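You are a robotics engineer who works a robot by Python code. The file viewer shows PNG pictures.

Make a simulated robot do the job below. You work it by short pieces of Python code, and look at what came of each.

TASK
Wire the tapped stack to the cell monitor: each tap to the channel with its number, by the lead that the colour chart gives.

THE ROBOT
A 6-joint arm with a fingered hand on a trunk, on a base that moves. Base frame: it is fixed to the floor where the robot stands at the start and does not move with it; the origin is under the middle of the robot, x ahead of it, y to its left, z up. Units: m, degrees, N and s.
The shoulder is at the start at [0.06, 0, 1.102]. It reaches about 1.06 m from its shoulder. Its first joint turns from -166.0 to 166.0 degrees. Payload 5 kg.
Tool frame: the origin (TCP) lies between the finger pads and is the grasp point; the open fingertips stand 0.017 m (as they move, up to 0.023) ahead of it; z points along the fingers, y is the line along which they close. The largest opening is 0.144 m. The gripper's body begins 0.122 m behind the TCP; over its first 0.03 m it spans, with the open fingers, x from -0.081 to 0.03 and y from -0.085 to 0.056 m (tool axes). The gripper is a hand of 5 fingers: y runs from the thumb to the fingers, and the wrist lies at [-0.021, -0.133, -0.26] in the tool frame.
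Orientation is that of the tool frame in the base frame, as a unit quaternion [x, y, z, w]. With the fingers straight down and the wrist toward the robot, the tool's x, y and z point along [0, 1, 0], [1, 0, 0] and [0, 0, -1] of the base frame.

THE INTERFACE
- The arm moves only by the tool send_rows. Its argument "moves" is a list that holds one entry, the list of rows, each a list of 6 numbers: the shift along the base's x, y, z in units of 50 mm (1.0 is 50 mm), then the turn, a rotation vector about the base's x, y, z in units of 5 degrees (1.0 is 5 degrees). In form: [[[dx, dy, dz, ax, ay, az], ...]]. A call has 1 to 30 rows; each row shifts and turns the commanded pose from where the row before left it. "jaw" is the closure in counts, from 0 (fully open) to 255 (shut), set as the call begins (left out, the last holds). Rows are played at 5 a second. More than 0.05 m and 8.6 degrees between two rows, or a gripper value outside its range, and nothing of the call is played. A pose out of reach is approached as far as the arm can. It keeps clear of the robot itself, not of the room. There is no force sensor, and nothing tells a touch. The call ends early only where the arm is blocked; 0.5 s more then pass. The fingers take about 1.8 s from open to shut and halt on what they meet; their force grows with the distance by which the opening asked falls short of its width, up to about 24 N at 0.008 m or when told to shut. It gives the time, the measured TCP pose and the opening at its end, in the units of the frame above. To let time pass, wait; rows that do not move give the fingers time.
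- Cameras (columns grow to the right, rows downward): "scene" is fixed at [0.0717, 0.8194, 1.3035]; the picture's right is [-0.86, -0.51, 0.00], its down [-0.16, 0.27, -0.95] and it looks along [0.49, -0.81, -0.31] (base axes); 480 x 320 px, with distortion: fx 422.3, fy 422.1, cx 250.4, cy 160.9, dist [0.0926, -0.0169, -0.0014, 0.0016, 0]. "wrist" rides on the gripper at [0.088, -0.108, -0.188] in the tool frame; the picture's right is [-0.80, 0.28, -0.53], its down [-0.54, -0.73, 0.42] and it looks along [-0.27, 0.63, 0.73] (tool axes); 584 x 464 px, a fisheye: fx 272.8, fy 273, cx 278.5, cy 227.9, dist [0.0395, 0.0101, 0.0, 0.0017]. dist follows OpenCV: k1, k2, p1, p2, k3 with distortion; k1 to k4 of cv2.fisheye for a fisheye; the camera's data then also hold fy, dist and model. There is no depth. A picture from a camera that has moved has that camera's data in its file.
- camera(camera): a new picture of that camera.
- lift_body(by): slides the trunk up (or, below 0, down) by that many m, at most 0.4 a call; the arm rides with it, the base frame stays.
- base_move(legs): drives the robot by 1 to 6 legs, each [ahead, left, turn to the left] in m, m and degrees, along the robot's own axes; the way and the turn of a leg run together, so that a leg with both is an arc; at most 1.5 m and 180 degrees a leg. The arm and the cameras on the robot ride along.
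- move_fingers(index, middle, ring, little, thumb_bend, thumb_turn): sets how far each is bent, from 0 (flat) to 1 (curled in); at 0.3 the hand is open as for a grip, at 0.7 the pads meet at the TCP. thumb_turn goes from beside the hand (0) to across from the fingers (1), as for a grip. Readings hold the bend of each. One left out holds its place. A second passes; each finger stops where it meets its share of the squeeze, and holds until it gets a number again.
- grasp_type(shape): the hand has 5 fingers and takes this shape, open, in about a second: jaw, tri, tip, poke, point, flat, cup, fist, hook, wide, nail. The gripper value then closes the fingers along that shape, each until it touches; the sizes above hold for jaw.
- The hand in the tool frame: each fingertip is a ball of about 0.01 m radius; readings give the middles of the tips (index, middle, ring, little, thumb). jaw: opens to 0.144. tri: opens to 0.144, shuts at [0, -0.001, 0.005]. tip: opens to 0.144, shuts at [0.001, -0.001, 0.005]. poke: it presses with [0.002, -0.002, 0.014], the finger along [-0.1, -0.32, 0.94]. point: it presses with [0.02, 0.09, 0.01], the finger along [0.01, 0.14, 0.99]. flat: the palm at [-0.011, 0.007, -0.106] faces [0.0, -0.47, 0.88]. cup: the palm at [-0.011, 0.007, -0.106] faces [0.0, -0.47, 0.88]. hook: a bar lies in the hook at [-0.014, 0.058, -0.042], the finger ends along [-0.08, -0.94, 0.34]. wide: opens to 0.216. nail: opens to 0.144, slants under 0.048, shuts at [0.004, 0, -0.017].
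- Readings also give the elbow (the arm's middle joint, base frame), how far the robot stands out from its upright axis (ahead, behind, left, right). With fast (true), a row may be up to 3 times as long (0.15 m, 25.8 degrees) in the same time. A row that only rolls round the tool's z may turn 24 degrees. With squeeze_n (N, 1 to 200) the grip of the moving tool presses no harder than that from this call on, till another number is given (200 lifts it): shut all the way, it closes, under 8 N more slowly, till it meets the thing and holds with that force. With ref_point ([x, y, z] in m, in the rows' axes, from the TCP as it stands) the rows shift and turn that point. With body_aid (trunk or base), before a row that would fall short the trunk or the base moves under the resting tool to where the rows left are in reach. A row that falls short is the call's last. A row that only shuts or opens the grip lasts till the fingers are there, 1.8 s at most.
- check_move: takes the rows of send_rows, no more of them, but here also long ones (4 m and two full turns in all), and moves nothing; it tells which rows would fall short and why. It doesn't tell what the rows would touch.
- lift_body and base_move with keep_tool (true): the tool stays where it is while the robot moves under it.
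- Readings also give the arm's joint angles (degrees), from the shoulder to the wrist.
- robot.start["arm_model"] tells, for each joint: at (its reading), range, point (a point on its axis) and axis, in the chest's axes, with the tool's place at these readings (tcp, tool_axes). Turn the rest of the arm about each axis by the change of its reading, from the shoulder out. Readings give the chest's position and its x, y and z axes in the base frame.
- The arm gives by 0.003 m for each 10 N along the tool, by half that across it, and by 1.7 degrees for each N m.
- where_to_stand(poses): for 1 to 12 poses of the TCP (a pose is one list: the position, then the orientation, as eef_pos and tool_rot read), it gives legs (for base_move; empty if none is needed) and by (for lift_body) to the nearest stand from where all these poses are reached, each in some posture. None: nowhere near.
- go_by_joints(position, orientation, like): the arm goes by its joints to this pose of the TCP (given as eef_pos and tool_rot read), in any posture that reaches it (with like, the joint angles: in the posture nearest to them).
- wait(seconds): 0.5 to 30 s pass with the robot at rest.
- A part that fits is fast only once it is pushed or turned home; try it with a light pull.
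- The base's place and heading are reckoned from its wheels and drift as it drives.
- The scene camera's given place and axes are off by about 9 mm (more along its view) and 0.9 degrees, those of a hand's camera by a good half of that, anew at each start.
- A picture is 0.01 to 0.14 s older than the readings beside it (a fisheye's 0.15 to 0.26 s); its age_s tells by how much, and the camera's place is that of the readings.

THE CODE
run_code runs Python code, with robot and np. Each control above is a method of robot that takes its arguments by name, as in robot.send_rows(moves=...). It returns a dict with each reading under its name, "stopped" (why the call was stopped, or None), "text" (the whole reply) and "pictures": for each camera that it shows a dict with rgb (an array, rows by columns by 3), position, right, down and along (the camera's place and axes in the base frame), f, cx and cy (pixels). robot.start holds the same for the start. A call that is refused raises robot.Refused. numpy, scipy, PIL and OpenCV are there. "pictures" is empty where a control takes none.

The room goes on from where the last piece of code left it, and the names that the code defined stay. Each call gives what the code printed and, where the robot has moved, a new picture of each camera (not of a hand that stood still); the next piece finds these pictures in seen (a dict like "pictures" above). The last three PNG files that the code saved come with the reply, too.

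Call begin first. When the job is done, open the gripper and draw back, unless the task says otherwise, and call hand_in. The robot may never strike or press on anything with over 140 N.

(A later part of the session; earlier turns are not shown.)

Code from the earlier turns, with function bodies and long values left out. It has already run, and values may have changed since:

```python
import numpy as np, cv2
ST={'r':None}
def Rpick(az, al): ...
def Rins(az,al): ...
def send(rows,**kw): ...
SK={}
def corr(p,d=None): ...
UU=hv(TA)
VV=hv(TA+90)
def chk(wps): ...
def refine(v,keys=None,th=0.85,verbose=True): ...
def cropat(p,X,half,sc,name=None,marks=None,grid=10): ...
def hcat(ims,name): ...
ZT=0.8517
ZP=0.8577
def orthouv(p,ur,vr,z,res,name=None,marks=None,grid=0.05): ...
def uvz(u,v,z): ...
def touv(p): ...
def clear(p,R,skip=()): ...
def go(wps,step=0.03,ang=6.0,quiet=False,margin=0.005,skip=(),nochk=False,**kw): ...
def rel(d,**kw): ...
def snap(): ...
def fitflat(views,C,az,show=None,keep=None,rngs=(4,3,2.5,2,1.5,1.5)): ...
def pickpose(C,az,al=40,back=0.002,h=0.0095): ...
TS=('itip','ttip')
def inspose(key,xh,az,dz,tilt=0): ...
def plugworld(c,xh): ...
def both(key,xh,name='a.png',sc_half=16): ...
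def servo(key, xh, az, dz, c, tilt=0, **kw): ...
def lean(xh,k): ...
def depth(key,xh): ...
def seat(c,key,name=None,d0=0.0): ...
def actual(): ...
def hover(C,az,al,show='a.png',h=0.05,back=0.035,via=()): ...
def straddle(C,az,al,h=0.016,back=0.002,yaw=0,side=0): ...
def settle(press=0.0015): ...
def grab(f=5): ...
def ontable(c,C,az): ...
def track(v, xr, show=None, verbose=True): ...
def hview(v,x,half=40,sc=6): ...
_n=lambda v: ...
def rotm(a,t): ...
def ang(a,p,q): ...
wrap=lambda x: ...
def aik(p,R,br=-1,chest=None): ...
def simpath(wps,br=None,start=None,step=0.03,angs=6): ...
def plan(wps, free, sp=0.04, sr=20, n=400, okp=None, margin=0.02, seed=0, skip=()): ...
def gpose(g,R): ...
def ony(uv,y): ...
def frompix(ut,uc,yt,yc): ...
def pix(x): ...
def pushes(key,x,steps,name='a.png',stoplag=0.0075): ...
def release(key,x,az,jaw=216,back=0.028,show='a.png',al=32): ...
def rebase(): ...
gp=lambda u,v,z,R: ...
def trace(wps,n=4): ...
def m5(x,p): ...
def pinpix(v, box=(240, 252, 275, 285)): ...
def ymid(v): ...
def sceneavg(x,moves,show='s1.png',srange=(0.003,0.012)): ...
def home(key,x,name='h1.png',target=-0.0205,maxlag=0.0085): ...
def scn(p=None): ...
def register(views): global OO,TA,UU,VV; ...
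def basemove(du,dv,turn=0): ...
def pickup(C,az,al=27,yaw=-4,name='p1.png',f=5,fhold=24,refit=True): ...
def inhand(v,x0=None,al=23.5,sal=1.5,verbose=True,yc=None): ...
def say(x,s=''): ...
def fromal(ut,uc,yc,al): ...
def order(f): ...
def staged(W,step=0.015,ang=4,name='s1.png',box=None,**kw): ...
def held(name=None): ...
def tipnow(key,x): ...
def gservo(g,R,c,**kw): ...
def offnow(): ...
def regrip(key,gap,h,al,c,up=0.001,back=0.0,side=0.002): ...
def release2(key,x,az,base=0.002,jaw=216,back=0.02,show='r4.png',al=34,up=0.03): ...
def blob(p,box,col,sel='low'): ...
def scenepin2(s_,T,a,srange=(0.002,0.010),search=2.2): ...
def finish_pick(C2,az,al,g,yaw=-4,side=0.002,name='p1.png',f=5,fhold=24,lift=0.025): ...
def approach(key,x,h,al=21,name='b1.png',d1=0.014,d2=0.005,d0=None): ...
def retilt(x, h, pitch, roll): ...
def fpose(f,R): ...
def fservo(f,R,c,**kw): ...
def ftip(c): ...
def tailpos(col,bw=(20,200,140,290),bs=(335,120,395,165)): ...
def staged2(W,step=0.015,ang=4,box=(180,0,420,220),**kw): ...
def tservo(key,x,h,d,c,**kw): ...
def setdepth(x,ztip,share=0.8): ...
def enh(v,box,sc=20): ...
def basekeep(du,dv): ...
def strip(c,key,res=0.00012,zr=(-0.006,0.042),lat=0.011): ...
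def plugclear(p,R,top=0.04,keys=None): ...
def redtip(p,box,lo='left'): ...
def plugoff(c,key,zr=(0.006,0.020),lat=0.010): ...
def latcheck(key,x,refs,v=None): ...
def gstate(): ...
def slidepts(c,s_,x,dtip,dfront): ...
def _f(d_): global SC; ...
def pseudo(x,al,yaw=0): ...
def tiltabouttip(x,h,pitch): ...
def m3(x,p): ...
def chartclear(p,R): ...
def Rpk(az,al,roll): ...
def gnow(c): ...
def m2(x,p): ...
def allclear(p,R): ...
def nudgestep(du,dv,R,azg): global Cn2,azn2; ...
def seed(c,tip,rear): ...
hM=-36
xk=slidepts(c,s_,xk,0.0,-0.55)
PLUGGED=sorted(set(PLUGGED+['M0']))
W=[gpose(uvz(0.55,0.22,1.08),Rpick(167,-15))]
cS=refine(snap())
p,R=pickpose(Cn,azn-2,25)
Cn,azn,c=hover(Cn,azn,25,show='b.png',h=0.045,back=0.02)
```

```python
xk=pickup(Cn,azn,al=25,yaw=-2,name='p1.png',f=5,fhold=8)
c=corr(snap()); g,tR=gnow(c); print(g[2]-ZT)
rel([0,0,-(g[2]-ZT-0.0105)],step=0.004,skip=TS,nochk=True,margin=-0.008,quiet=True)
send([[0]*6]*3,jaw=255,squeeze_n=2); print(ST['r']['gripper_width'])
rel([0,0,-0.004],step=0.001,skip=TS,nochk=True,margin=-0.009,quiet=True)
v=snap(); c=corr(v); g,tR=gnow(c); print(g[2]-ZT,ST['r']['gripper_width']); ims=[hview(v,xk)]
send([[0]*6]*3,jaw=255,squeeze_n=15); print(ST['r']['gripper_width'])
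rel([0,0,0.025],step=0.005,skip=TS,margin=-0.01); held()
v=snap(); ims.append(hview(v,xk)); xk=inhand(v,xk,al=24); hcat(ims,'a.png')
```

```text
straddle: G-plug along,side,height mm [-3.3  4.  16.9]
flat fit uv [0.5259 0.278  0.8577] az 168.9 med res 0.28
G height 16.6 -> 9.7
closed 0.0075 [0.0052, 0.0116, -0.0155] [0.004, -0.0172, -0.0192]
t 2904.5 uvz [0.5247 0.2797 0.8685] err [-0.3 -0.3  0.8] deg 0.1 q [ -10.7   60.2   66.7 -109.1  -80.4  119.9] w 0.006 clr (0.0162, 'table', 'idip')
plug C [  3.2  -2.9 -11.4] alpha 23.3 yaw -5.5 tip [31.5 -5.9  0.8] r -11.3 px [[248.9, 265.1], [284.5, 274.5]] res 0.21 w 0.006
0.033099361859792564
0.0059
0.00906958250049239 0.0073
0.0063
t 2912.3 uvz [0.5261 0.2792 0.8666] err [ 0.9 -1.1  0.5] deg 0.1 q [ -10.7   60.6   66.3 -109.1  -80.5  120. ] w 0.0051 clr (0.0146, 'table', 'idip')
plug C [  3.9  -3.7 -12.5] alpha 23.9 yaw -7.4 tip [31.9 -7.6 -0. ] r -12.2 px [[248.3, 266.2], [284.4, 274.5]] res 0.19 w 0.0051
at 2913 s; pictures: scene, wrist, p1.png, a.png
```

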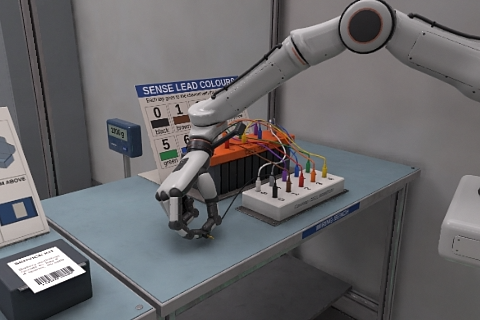

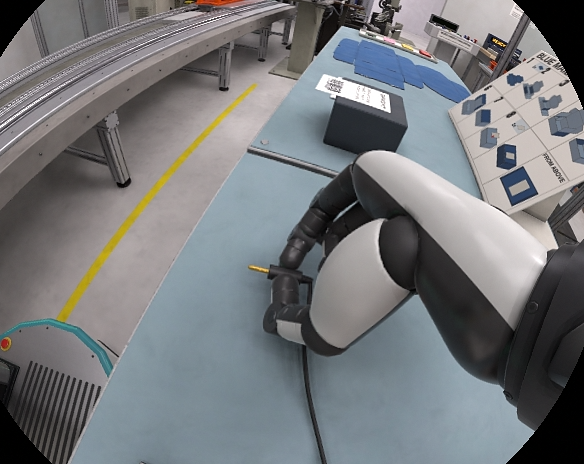

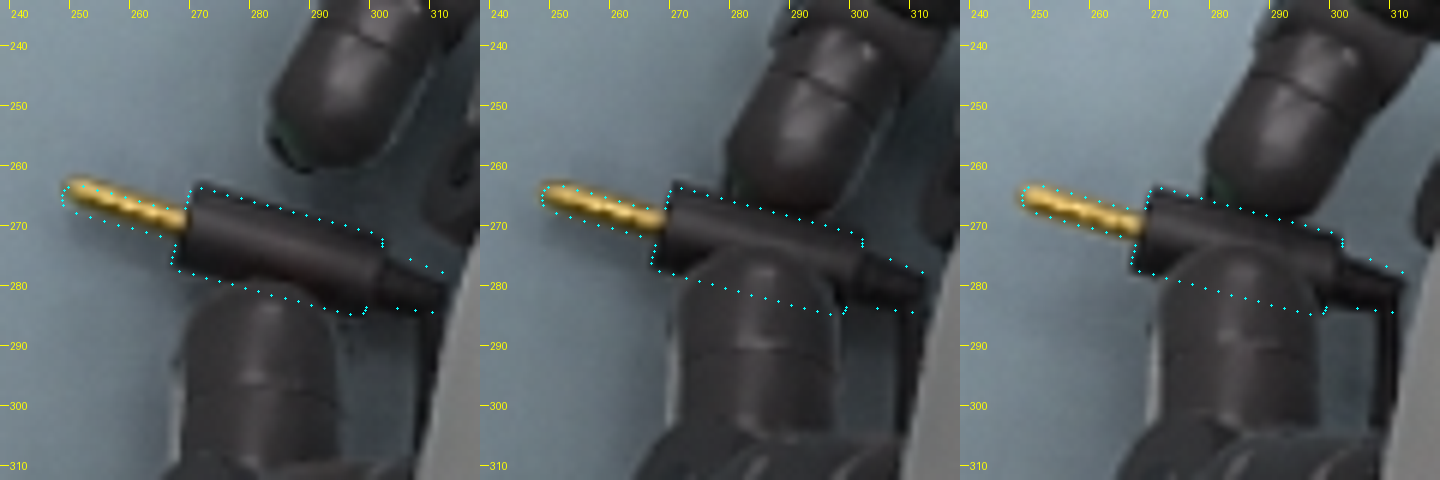

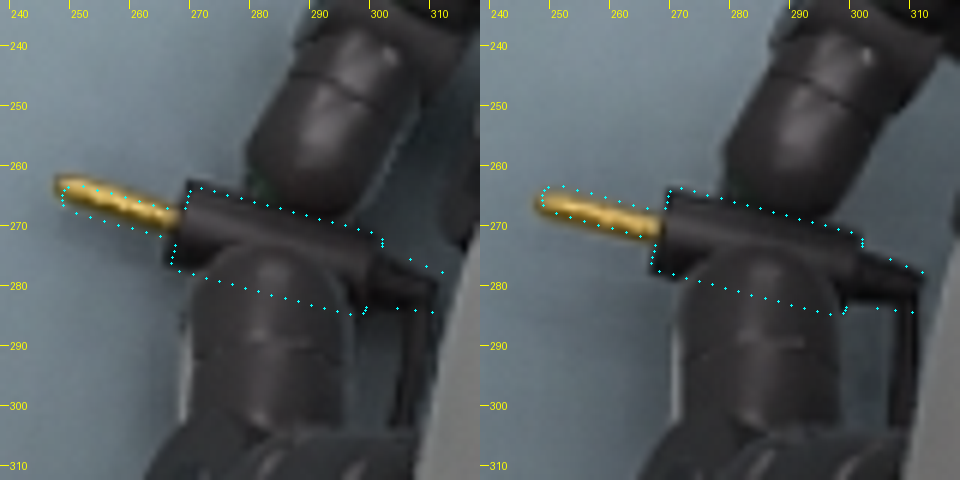

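```python
W=[gpose(uvz(0.55,0.26,0.97),Rpick(167,5)),gpose(uvz(0.58,0.18,1.10),Rpick(167,-30)),gpose(uvz(0.63,0.06,1.18),Rins(-13,38)),gpose(uvz(0.675,-0.05,1.17),Rins(-45,28)),gpose(uvz(0.68,-0.07,1.12),Rins(-80,25)),gpose(uvz(0.695,0.04,1.08),Rins(-86,24))]
for p,R in W: print(np.round(aik(p,R),0),clear(p,R)[:2],plugclear(p,R,top=0.08))
print(chk(W))
ims=staged2(W[:4],step=0.012,box=(150,20,370,260)); hcat(ims,'a.png')
v=snap(); xt=inhand(v,xk,al=23); hview(v,xt,half=45,sc=8).save('b.png')
```

```text
[ -11.   40.   85. -117.  -62.  104.] [(0.1072, 'table', 'itip'), (0.1445, 'monitor', 'tip_j')] [(0.1481, 'M0', 13), (0.1501, 'M9', 13)]
[  -8.   11.  110. -114.  -35.   66.] [(0.1644, 'cover', 'ttip'), (0.1832, 'stack', 'tip_j')] [(0.1418, 'M9', 12), (0.1489, 'M0', 12)]
[  6.   1. 118. -89. -38.  24.] [(0.2009, 'cover', 'itip'), (0.2193, 'stack', 'itip')] [(0.1448, 'T2', 1), (0.159, 'T4', 12)]
[  3.   2. 125.   7. -17. -70.] [(0.1815, 'cover', 'itip'), (0.1996, 'stack', 'itip')] [(0.1047, 'T4', 0), (0.1062, 'T2', 2)]
[ -11.   19.  113.   93.  -56. -110.] [(0.1315, 'cover', 'itip'), (0.1495, 'stack', 'itip')] [(0.0485, 'T4', 2), (0.0605, 'T2', 3)]
[ -22.   35.   95.  111.  -72. -109.] [(0.0915, 'cover', 'itip'), (0.1095, 'stack', 'itip')] [(0.0224, 'T2', 0), (0.033, 'T1', 2)]
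every row is in reach
w 0.005 w 0.0052 w 0.0043 w 0.004 plug C [ 2.8 -2.7 -9. ] alpha 23.1 yaw -2.4 tip [31.3 -4.   3.1] r -9.1 px [[248.7, 264.3], [283.4, 275.4]] res 0.29 w 0.0041
at 2926 s; pictures: scene, wrist, a.png, b.png
```

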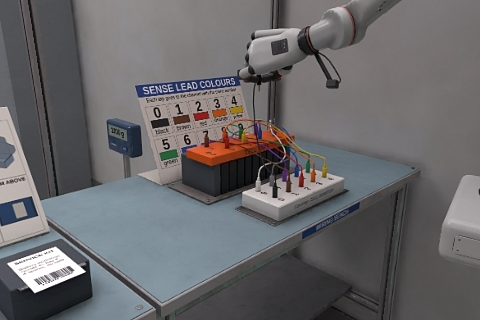

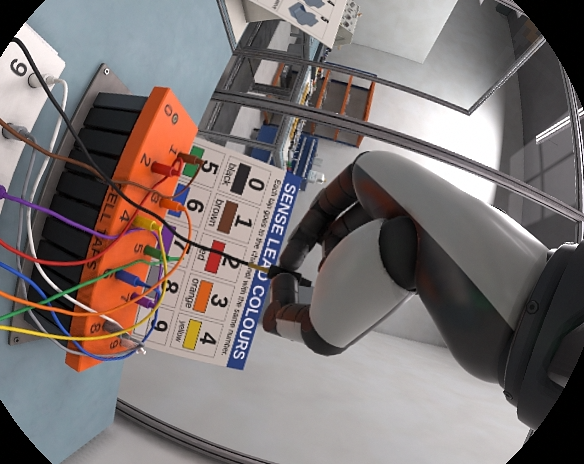

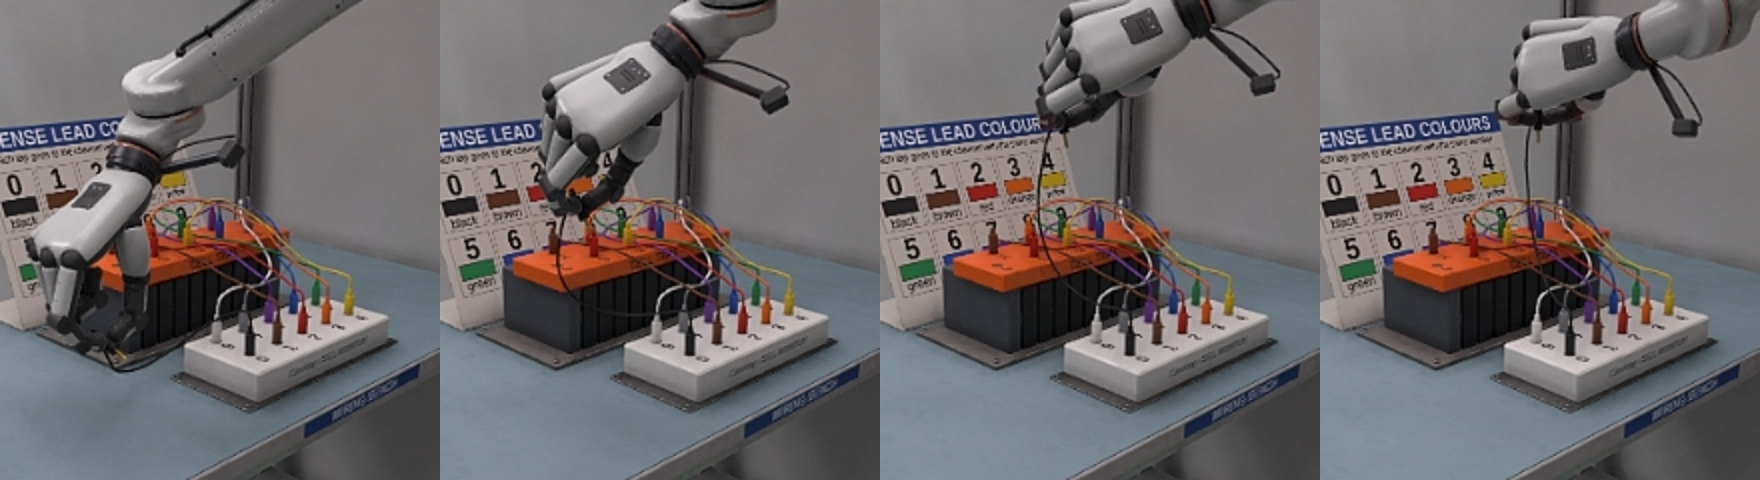

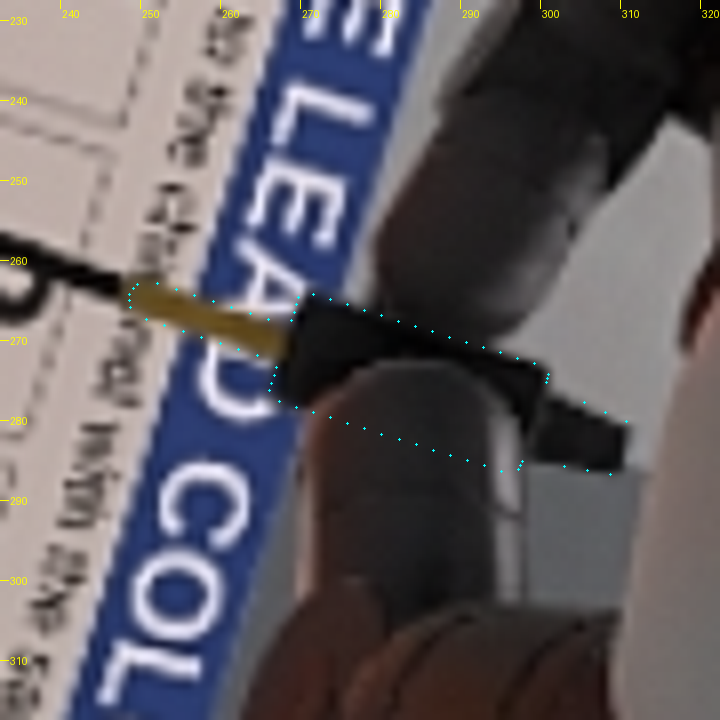

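```python
W2=[gpose(uvz(0.675,-0.06,1.12),Rins(-80,25)),gpose(uvz(0.68,0.03,1.085),Rins(-84,24)),gpose(uvz(0.715,0.088,1.06),Rins(-84,24))]
for p,R in W2: print(np.round(aik(p,R),0),clear(p,R)[:2],plugclear(p,R,top=0.05))
ims=staged2(W2,step=0.01,box=(150,40,370,260)); hcat(ims,'a.png')
v=snap(); xt=inhand(v,xt,al=23); hview(v,xt,half=45,sc=8).save('b.png')
```

```text
[ -12.   19.  113.   95.  -57. -110.] [(0.1315, 'cover', 'itip'), (0.1495, 'stack', 'itip')] [(0.0799, 'T4', 2), (0.0863, 'T2', 3)]
[ -22.   31.  101.  108.  -70. -108.] [(0.0965, 'cover', 'itip'), (0.1145, 'stack', 'itip')] [(0.0502, 'T2', 0), (0.0661, 'T1', 2)]
[ -24.   42.   87.  113.  -73. -111.] [(0.0715, 'cover', 'itip'), (0.0895, 'stack', 'itip')] [(0.0519, 'T1', 0), (0.0659, 'T2', 1)]
w 0.0043 w 0.0035 w 0.0035 plug C [ 2.6 -2.2 -8.4] alpha 23.0 yaw -2.0 tip [31.1 -3.3  3.7] r -8.5 px [[248.9, 263.9], [283.4, 275.1]] res 0.16 w 0.0035
at 2934 s; pictures: scene, wrist, a.png, b.png
```

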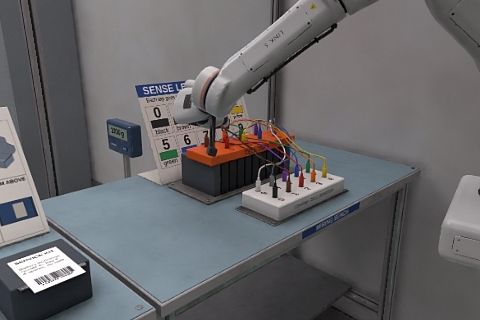

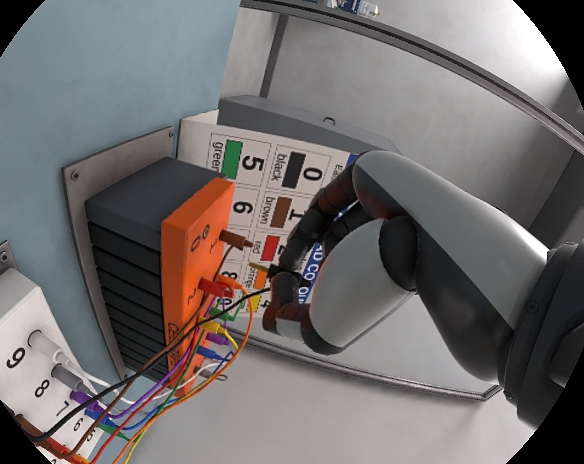

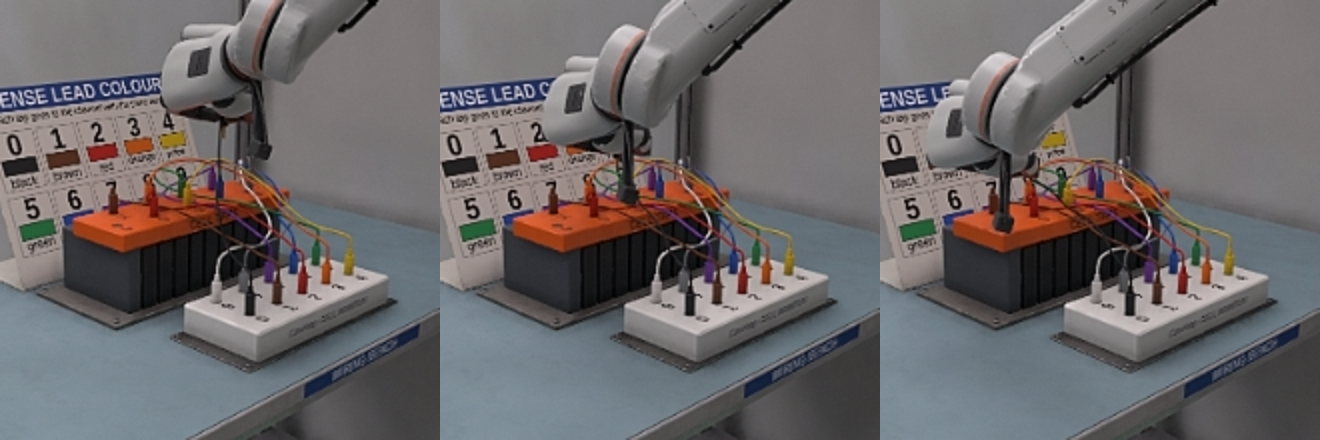

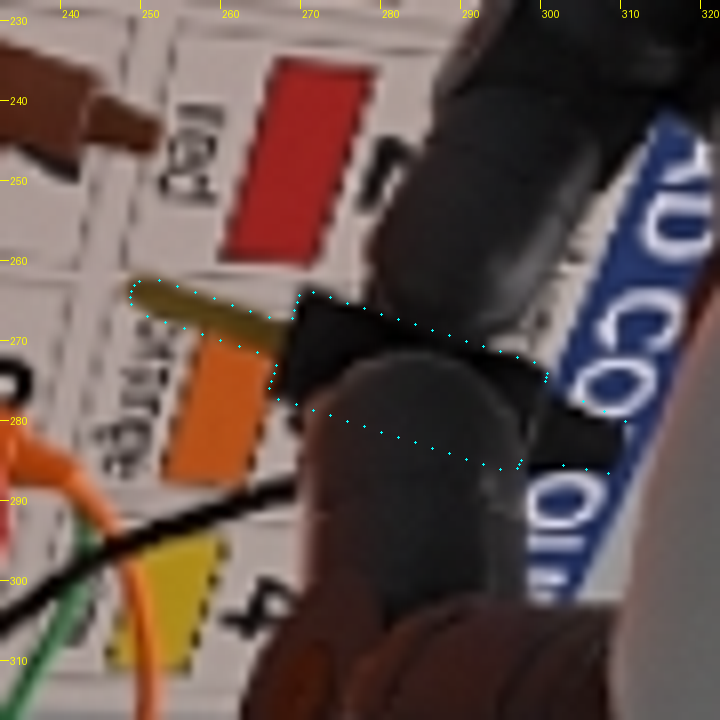

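```python
xk=setdepth(xt,0.001); xs=pseudo(xk,30,-2)
hT=-52
p,R=inspose('T0',xs,hT,0.008); print(np.round(aik(p,R),0),clear(p,R,skip=TS)[:2],plugclear(p,R,top=0.05))
for dz in (0.035,0.018,0.008):
    c=refine(snap(),verbose=False); servo('T0',xs,hT,dz,c,step=0.006,ang=3,skip=TS,margin=0)
v=snap(); xt=inhand(v,xk,al=22); xk=setdepth(xt,0.001)
c,s_=both('T0',xk,'a.png',sc_half=12)
```

```text
plug C [  3.2  -3.5 -10.6] alpha 22.0 yaw -2.6 tip [31.9 -4.9  1. ] r -11.3 px [[248.9, 263.9], [283.8, 275.3]] 
[-14.  31. 109.  55. -40. -88.] [(0.0326, 'cover', 'tip_j'), (0.0509, 'stack', 'tip_j')] [(0.0344, 'T2', 12), (0.0466, 'T1', 0)]
t 2937.1 uvz [0.7438 0.0758 1.0406] err [-1.9 -1.6 -0.1] deg 0.2 q [-14.4  29.1 107.9  58.7 -37.3 -93.8] w 0.0036 clr (0.0594, 'cover', 'tip_j')
t 2938.7 uvz [0.7422 0.0777 1.0226] err [-1.9 -0.2 -0.9] deg 0.5 q [-14.3  30.7 108.6  55.3 -39.1 -89. ] w 0.0034 clr (0.0421, 'cover', 'tip_j')
t 2939.9 uvz [0.7405 0.0791 1.0145] err [-2.7  1.2  0.1] deg 0.5 q [-14.4  31.6 108.7  54.7 -40.  -87.5] w 0.0034 clr (0.0331, 'cover', 'tip_j')
plug C [ 3.6 -2.9 -9.2] alpha 22.1 yaw -0.5 tip [32.3 -3.2  2.4] r -10.1 px [[248.4, 262.6], [282.8, 275.0]] res 0.24 w 0.0034
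plug C [  3.9  -3.6 -10.4] alpha 21.6 yaw -0.8 tip [32.7 -4.   1. ] r -11.6 px [[248.4, 262.6], [283.0, 275.0]] 
refine 1 rms 0.00 [-0.  -0.3  0. ] [ 0.06 -0.    0.01]
tip-socket uvz mm [0.82 1.32 8.37] tilt uv deg [-5.7  6.4] w 0.0034
at 2941 s; pictures: scene, wrist, a.png
```

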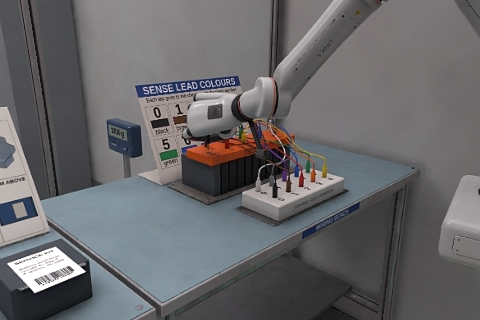

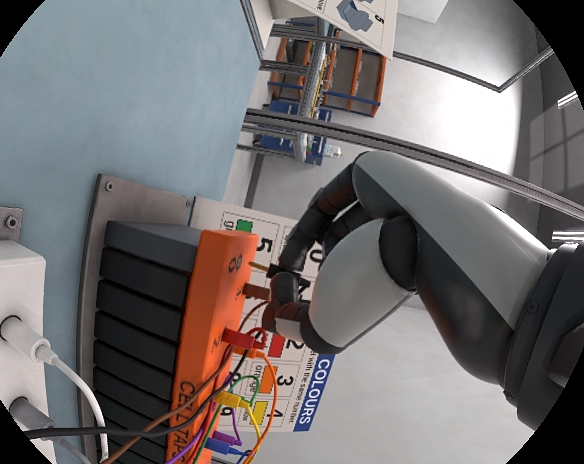

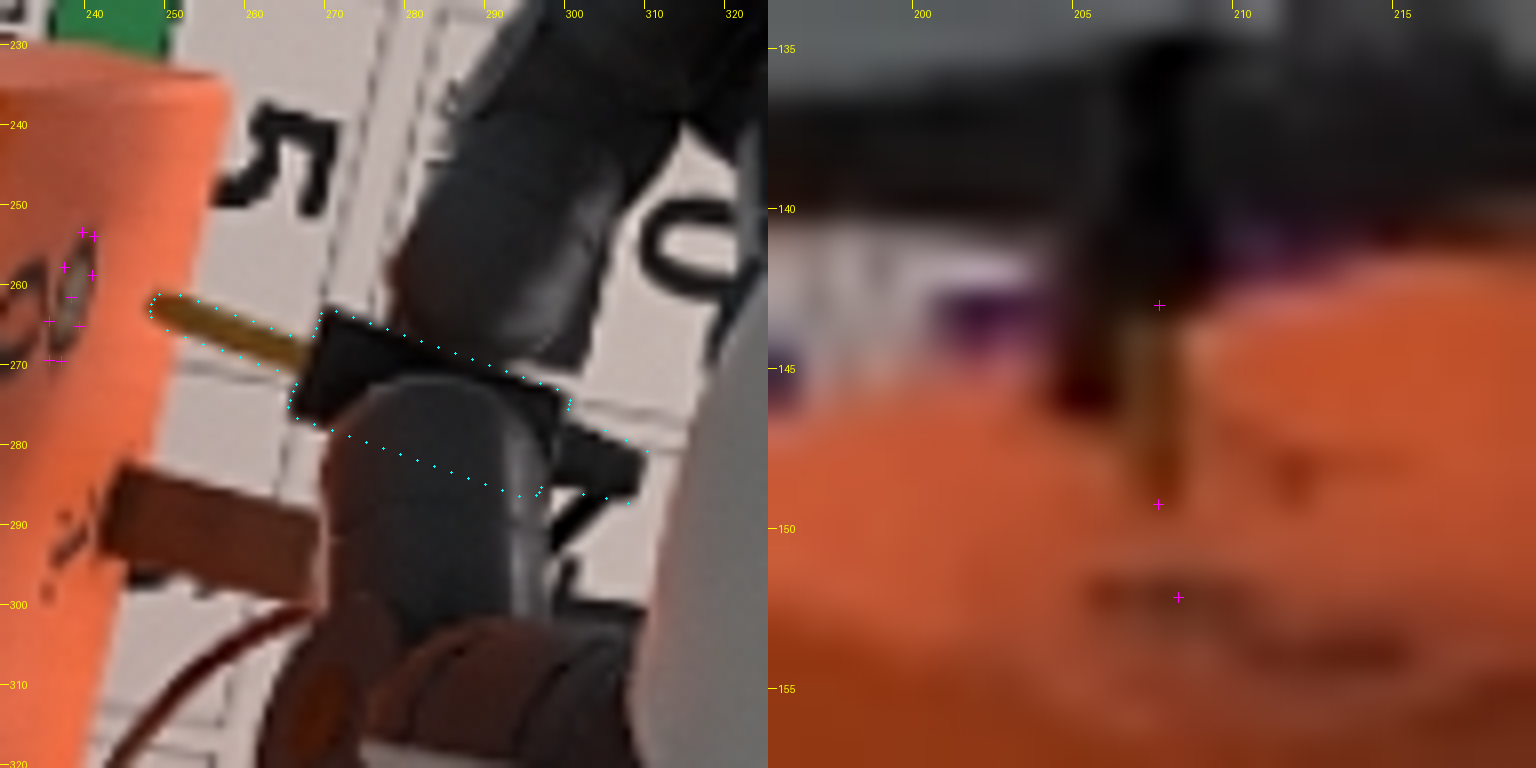

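```python
xk=slidepts(c,s_,xk,0.1,-0.1)
hT=-55
p,R=inspose('T0',xk,hT,-0.017); print(np.round(aik(p,R),0),clear(p,R,skip=TS)[:3],plugclear(p,R,top=0.05))
servo('T0',xk,hT,0.006,c,step=0.004,ang=2,skip=TS,margin=0)
c=refine(snap(),verbose=False); servo('T0',xk,hT,0.004,c,step=0.003,skip=TS,margin=0)
c,s_=both('T0',xk,'a.png',sc_half=12)
r,e,d,c=latcheck('T0',xk,['T1','T2','T4'])
```

```text
plug C [ 3.5 -2.9 -9.2] alpha 18.5 yaw -2.6 tip [32.9 -4.3  0.5] r -12.1 px [[248.4, 262.6], [282.9, 275.0]] 
[-19.  40. 108.  62. -61. -83.] [(0.0076, 'cover', 'tip_j'), (0.0257, 'stack', 'tip_j'), (0.0734, 'monitor', 'cam')] [(0.0435, 'T2', 12), (0.0507, 'T1', 0)]
t 2942.7 uvz [0.7368 0.0805 1.0151] err [-1.   0.4  0.5] deg 0.3 q [-18.8  36.9 108.6  62.8 -59.3 -85.5] w 0.0035 clr (0.029, 'cover', 'tip_j')
t 2944.0 uvz [0.7395 0.0809 1.0116] err [-1.   0.5 -0.9] deg 0.2 q [-18.7  37.6 107.9  62.8 -59.3 -85.6] w 0.0035 clr (0.0264, 'cover', 'tip_j')
no sockets
tip-socket uvz mm [ 1.31 -0.36  3.07] tilt uv deg [0.1 0.2] w 0.0035
T1 right offset mm 0.60 width 12.6 dist 0.285 -> mrad 2.11 [2.59 2.77]
T2 right offset mm 1.20 width 12.2 dist 0.254 -> mrad 4.72 [2.61 0.59]
T4 right offset mm 0.80 width 12.6 dist 0.293 -> mrad 2.73 [1.58 1.9 ]
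tip right of true socket mm -0.78, height 3.1
at 2945 s; pictures: scene, wrist, a.png
```

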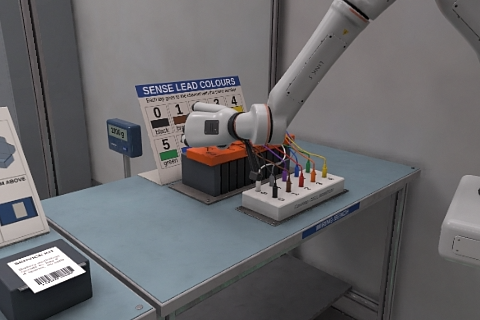

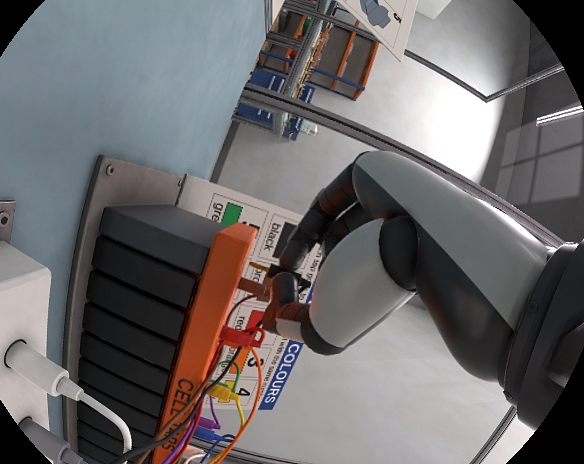

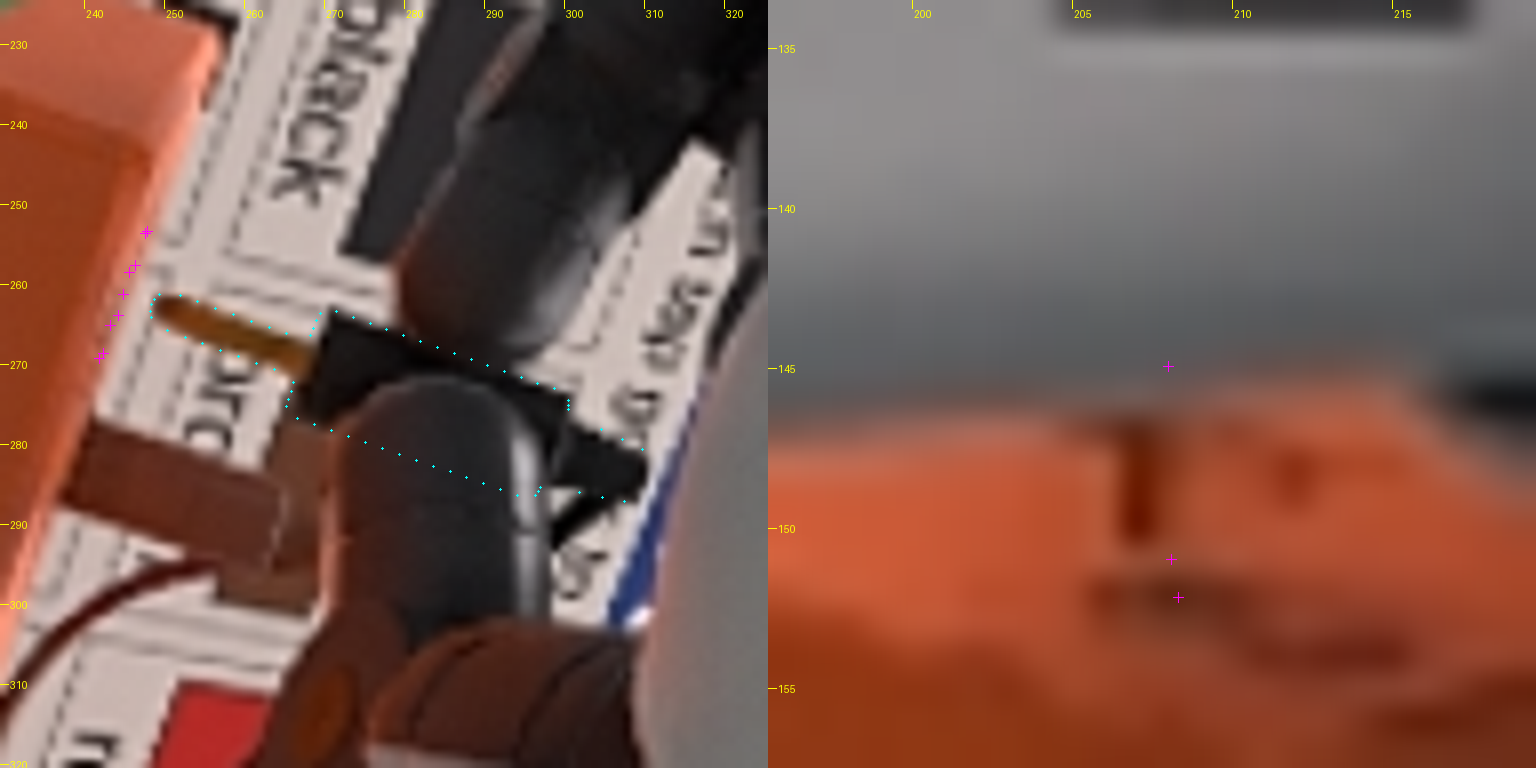

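```python
rel(-UU*0.0023-VV*0.0002,step=0.002,skip=TS,nochk=True,margin=-0.012,quiet=True)
c,s_=both('T0',xk,'a.png',sc_half=12)
r,e,d,c=latcheck('T0',xk,['T1','T2','T4'])
img=s_['rgb'].astype(float)
print(np.round(img[147:155,203:213,0]).astype(int))
```

```text
no sockets
tip-socket uvz mm [-1.8  -0.55  3.01] tilt uv deg [0.1 0.1] w 0.0035
T1 right offset mm 1.05 width 12.3 dist 0.288 -> mrad 3.65 [2.53 2.56]
T2 right offset mm 1.40 width 12.2 dist 0.257 -> mrad 5.45 [2.56 0.57]
T4 right offset mm 1.20 width 12.8 dist 0.295 -> mrad 4.07 [1.63 1.82]
tip right of true socket mm -0.24, height 2.9
[[153 156 152 141 141 110 130 144 162 170]
 [189 187 180 178 164 110 154 168 157 144]
 [197 194 188 184 167 112 163 179 167 153]
 [197 192 189 182 165 113 163 175 178 179]
 [193 191 187 179 170 141 162 169 174 176]
 [185 183 173 131 117 103 109 120 143 162]
 [183 180 170 146 131 122 118 114 128 147]
 [166 168 166 159 153 147 141 131 117 120]]
at 2947 s; pictures: scene, wrist, a.png
```

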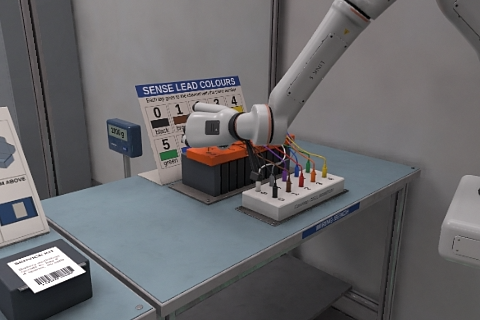

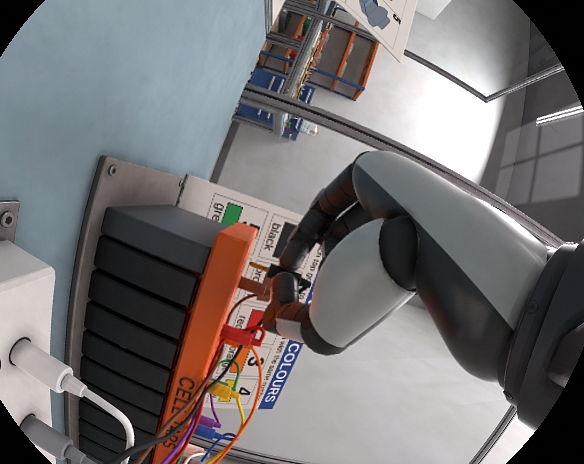

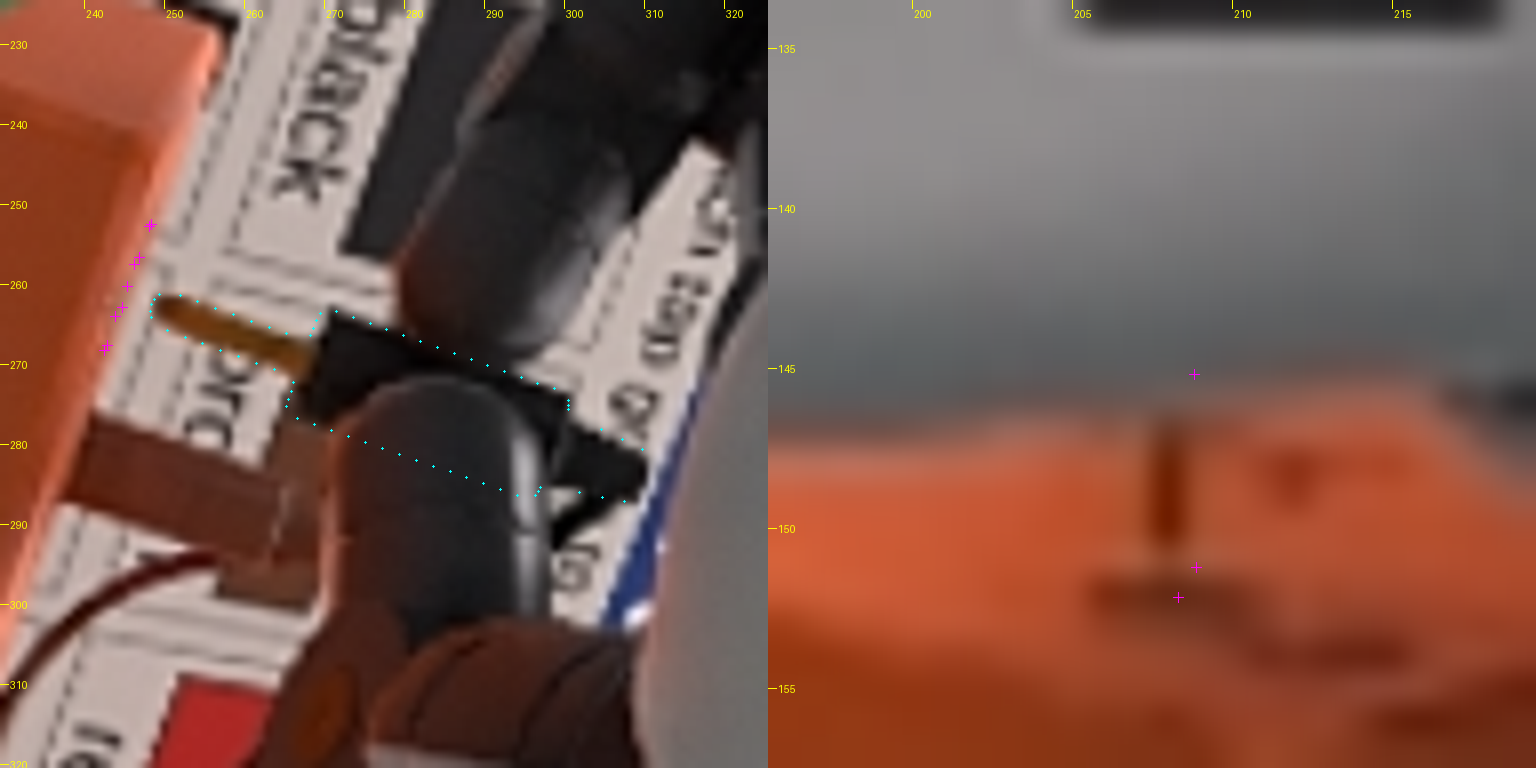

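```python
ims=[]
for dd in (0.003,0.002,0.002,0.002):
    rel([0,0,-dd],step=0.0015,skip=TS,nochk=True,margin=-0.012,quiet=True)
    c,z,zc=depth('T0',xk); ims+=[hview(c,xk,half=38,sc=4),strip(c,'T0')]
    if z-zc>0.0035: break
hcat(ims,'a.png')
```

```text
cmd [-0.5  0.7  0.3] read [-2.5  1.   0.1] cam [-1.5 -0.2  0.6] 0.0035
cmd [-0.5  0.7 -1.7] read [-1.6 -0.1 -3.6] cam [-2.3 -0.1 -2.4] 0.0035
cmd [-0.5  0.7 -3.7] read [-2.4 -1.8 -4.9] cam [-2.4 -0.6 -3.8] 0.0035
cmd [-0.5  0.7 -5.7] read [-2.7  0.9 -4.4] cam [-1.1  0.4 -5. ] 0.0035
at 2952 s; pictures: scene, wrist, a.png
```

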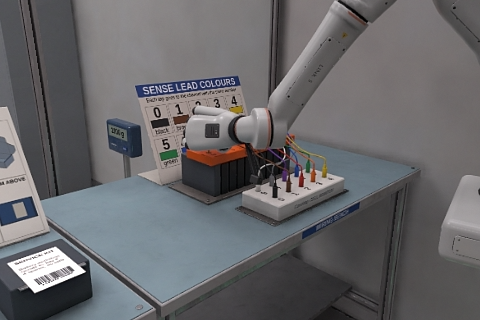

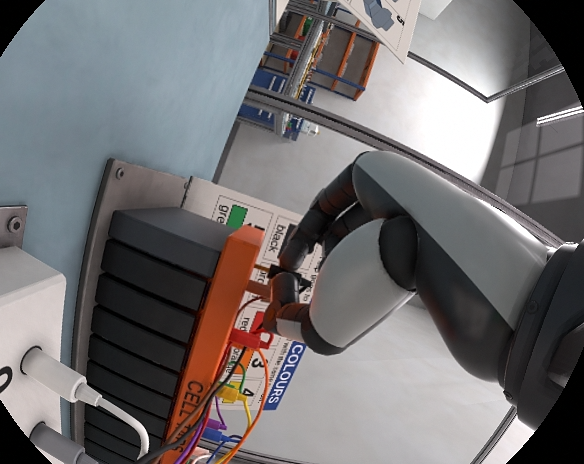

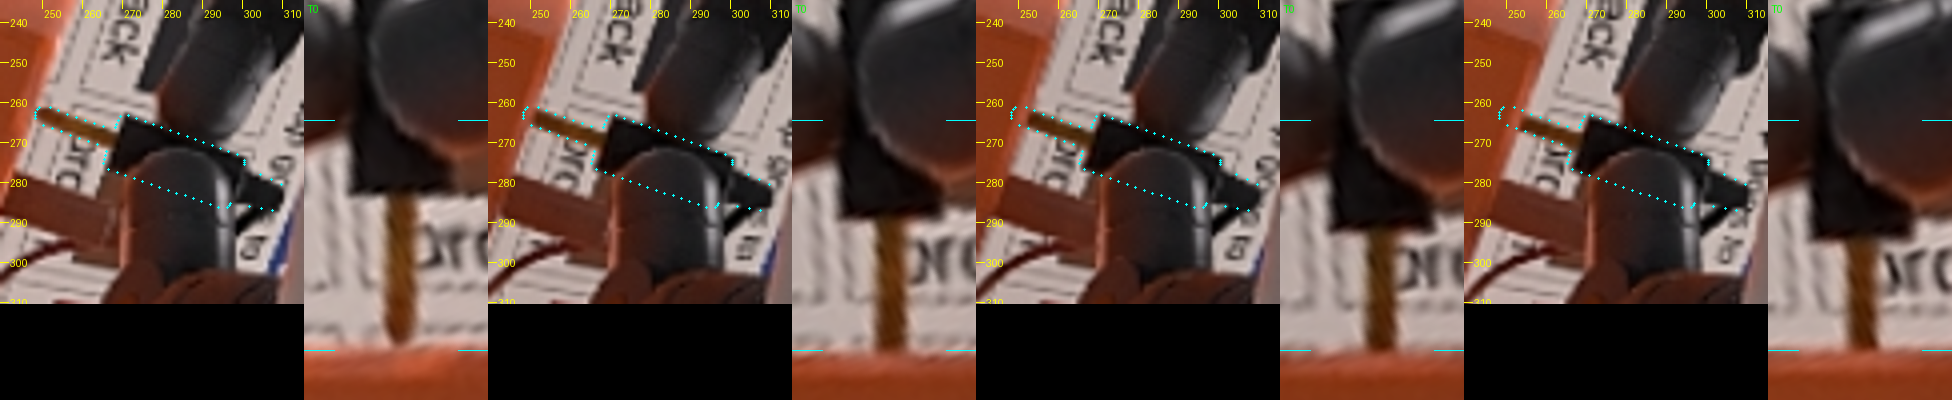

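```python
ims=[]
for dd in (0.002,0.002,0.002,0.002):
    rel([0,0,-dd],step=0.0015,skip=TS,nochk=True,margin=-0.012,quiet=True)
    c,z,zc=depth('T0',xk); ims+=[hview(c,xk,half=38,sc=4),strip(c,'T0')]
    if z-zc>0.004 or ST['r']['gripper_width']<0.0015: break
hcat(ims,'a.png')
```

```text
cmd [-0.5  0.7 -7.7] read [-1.8 -0.4 -7.7] cam [-2.7  0.1 -6.5] 0.0025
cmd [-0.5  0.7 -9.7] read [-2.9  0.4 -9.4] cam [-1.3 -0.2 -9.3] 0.0026
cmd [ -0.5   0.7 -11.7] read [ -2.5   1.5 -10.1] cam [ -1.7  -0.3 -11.7] 0.0031
cmd [ -0.5   0.7 -13.7] read [ -1.8   0.1 -11.6] cam [ -2.1  -0.9 -12.4] 0.0031
at 2957 s; pictures: scene, wrist, a.png
```

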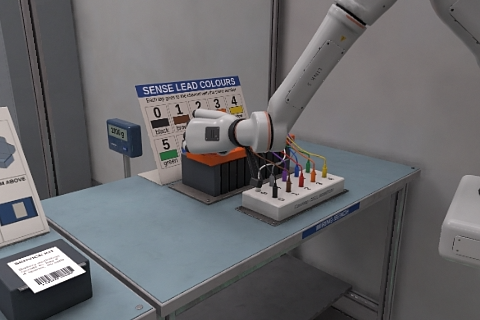

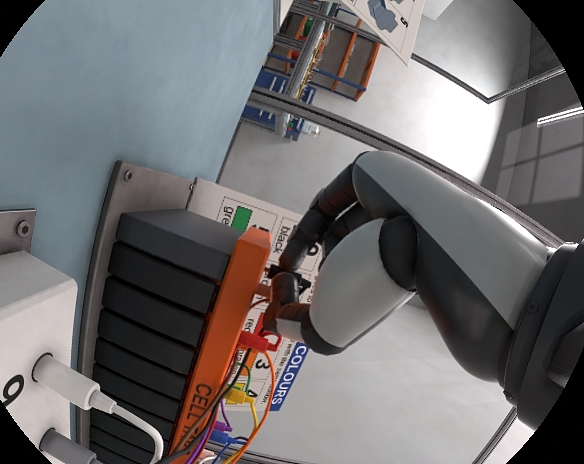

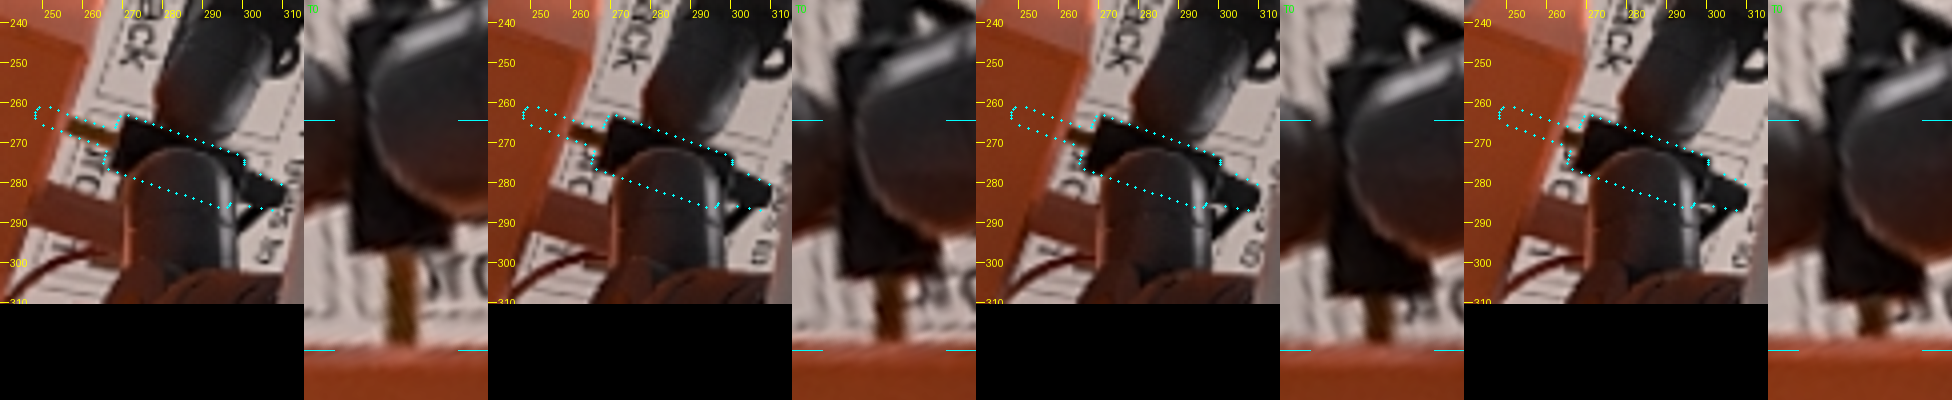

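```python
send([[0]*6]*2,jaw=255,squeeze_n=22); print(ST['r']['gripper_width'])
ims=[]
for dd in (0.002,0.002,0.002,0.002):
    rel([0,0,-dd],step=0.0015,skip=TS,nochk=True,margin=-0.015,quiet=True)
    c,z,zc=depth('T0',xk); ims+=[hview(c,xk,half=38,sc=4),strip(c,'T0')]
    if z-zc>0.0065 or ST['r']['gripper_width']<0.0008: break
hcat(ims,'a.png')
```

```text
0.0025
cmd [ -0.5   0.7 -15.7] read [ -2.1   0.7 -15. ] cam [ -0.3  -0.2 -14.3] 0.0025
cmd [ -0.5   0.7 -17.7] read [ -1.4   1.5 -14.6] cam [ -1.6   0.9 -13.5] 0.0025
cmd [ -0.5   0.7 -19.7] read [ -1.2   0.4 -15. ] cam [ -1.8  -0.5 -15.2] 0.0025
cmd [ -0.5   0.7 -21.7] read [ -0.7   2.  -17.4] cam [  0.1   0.6 -16.8] 0.0025
at 2963 s; pictures: scene, wrist, a.png
```

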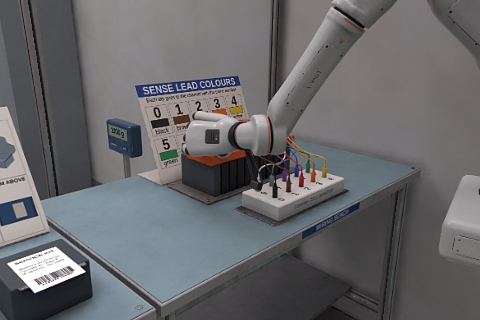

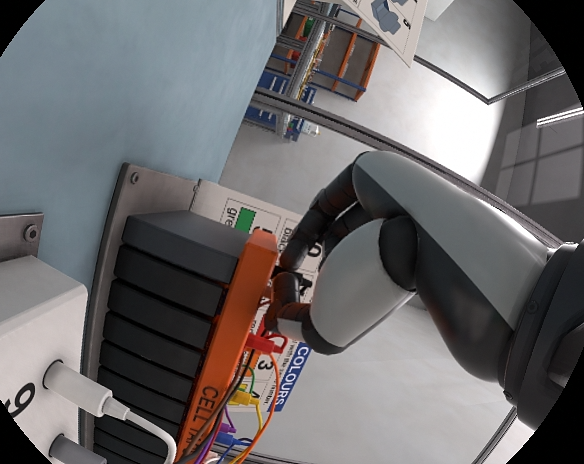

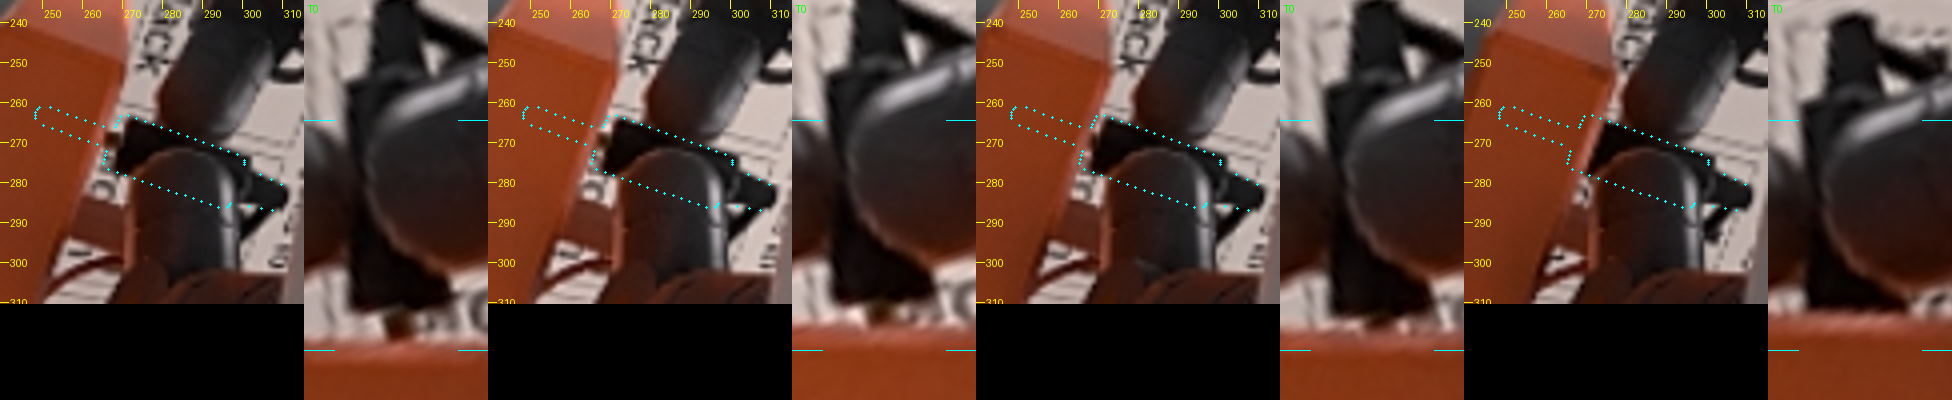

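```python
ims=[]
for dd in (0.002,0.002):
    rel([0,0,-dd],step=0.0015,skip=TS,nochk=True,margin=-0.02,quiet=True)
    c,z,zc=depth('T0',xk); ims+=[hview(c,xk,half=38,sc=4),strip(c,'T0')]
xk=retilt(xk,hT,2.5,0); c,z,zc=depth('T0',xk); ims+=[hview(c,xk,half=38,sc=4),strip(c,'T0')]
xk=retilt(xk,hT,-1.5,0); c,z,zc=depth('T0',xk); ims+=[hview(c,xk,half=38,sc=4),strip(c,'T0')]
hcat(ims,'a.png')
```

```text
cmd [ -0.5   0.7 -23.7] read [ -0.6   1.9 -17.7] cam [ -0.1  -0.5 -17.9] 0.0025
cmd [ -0.5   0.7 -25.7] read [ -2.8  -0.4 -20.6] cam [ -2.2   0.8 -19.8] 0.0021
plug C [ 3.5 -2.9 -9.2] alpha 21.0 yaw -2.5 tip [32.4 -4.2  1.8] r -10.7 px [[248.2, 263.3], [282.9, 275.0]] 
cmd [ -0.5   0.7 -25.7] read [ -1.5  -0.1 -20.4] cam [ -2.7  -0.1 -20.3] 0.0016
plug C [ 3.5 -2.9 -9.2] alpha 19.5 yaw -2.6 tip [32.7 -4.3  1.1] r -11.5 px [[248.3, 262.9], [282.9, 275.0]] 
cmd [ -0.5   0.7 -25.7] read [ -0.8   0.1 -19.5] cam [ -0.3  -0.5 -20.3] 0.0026
at 2968 s; pictures: scene, wrist, a.png
```

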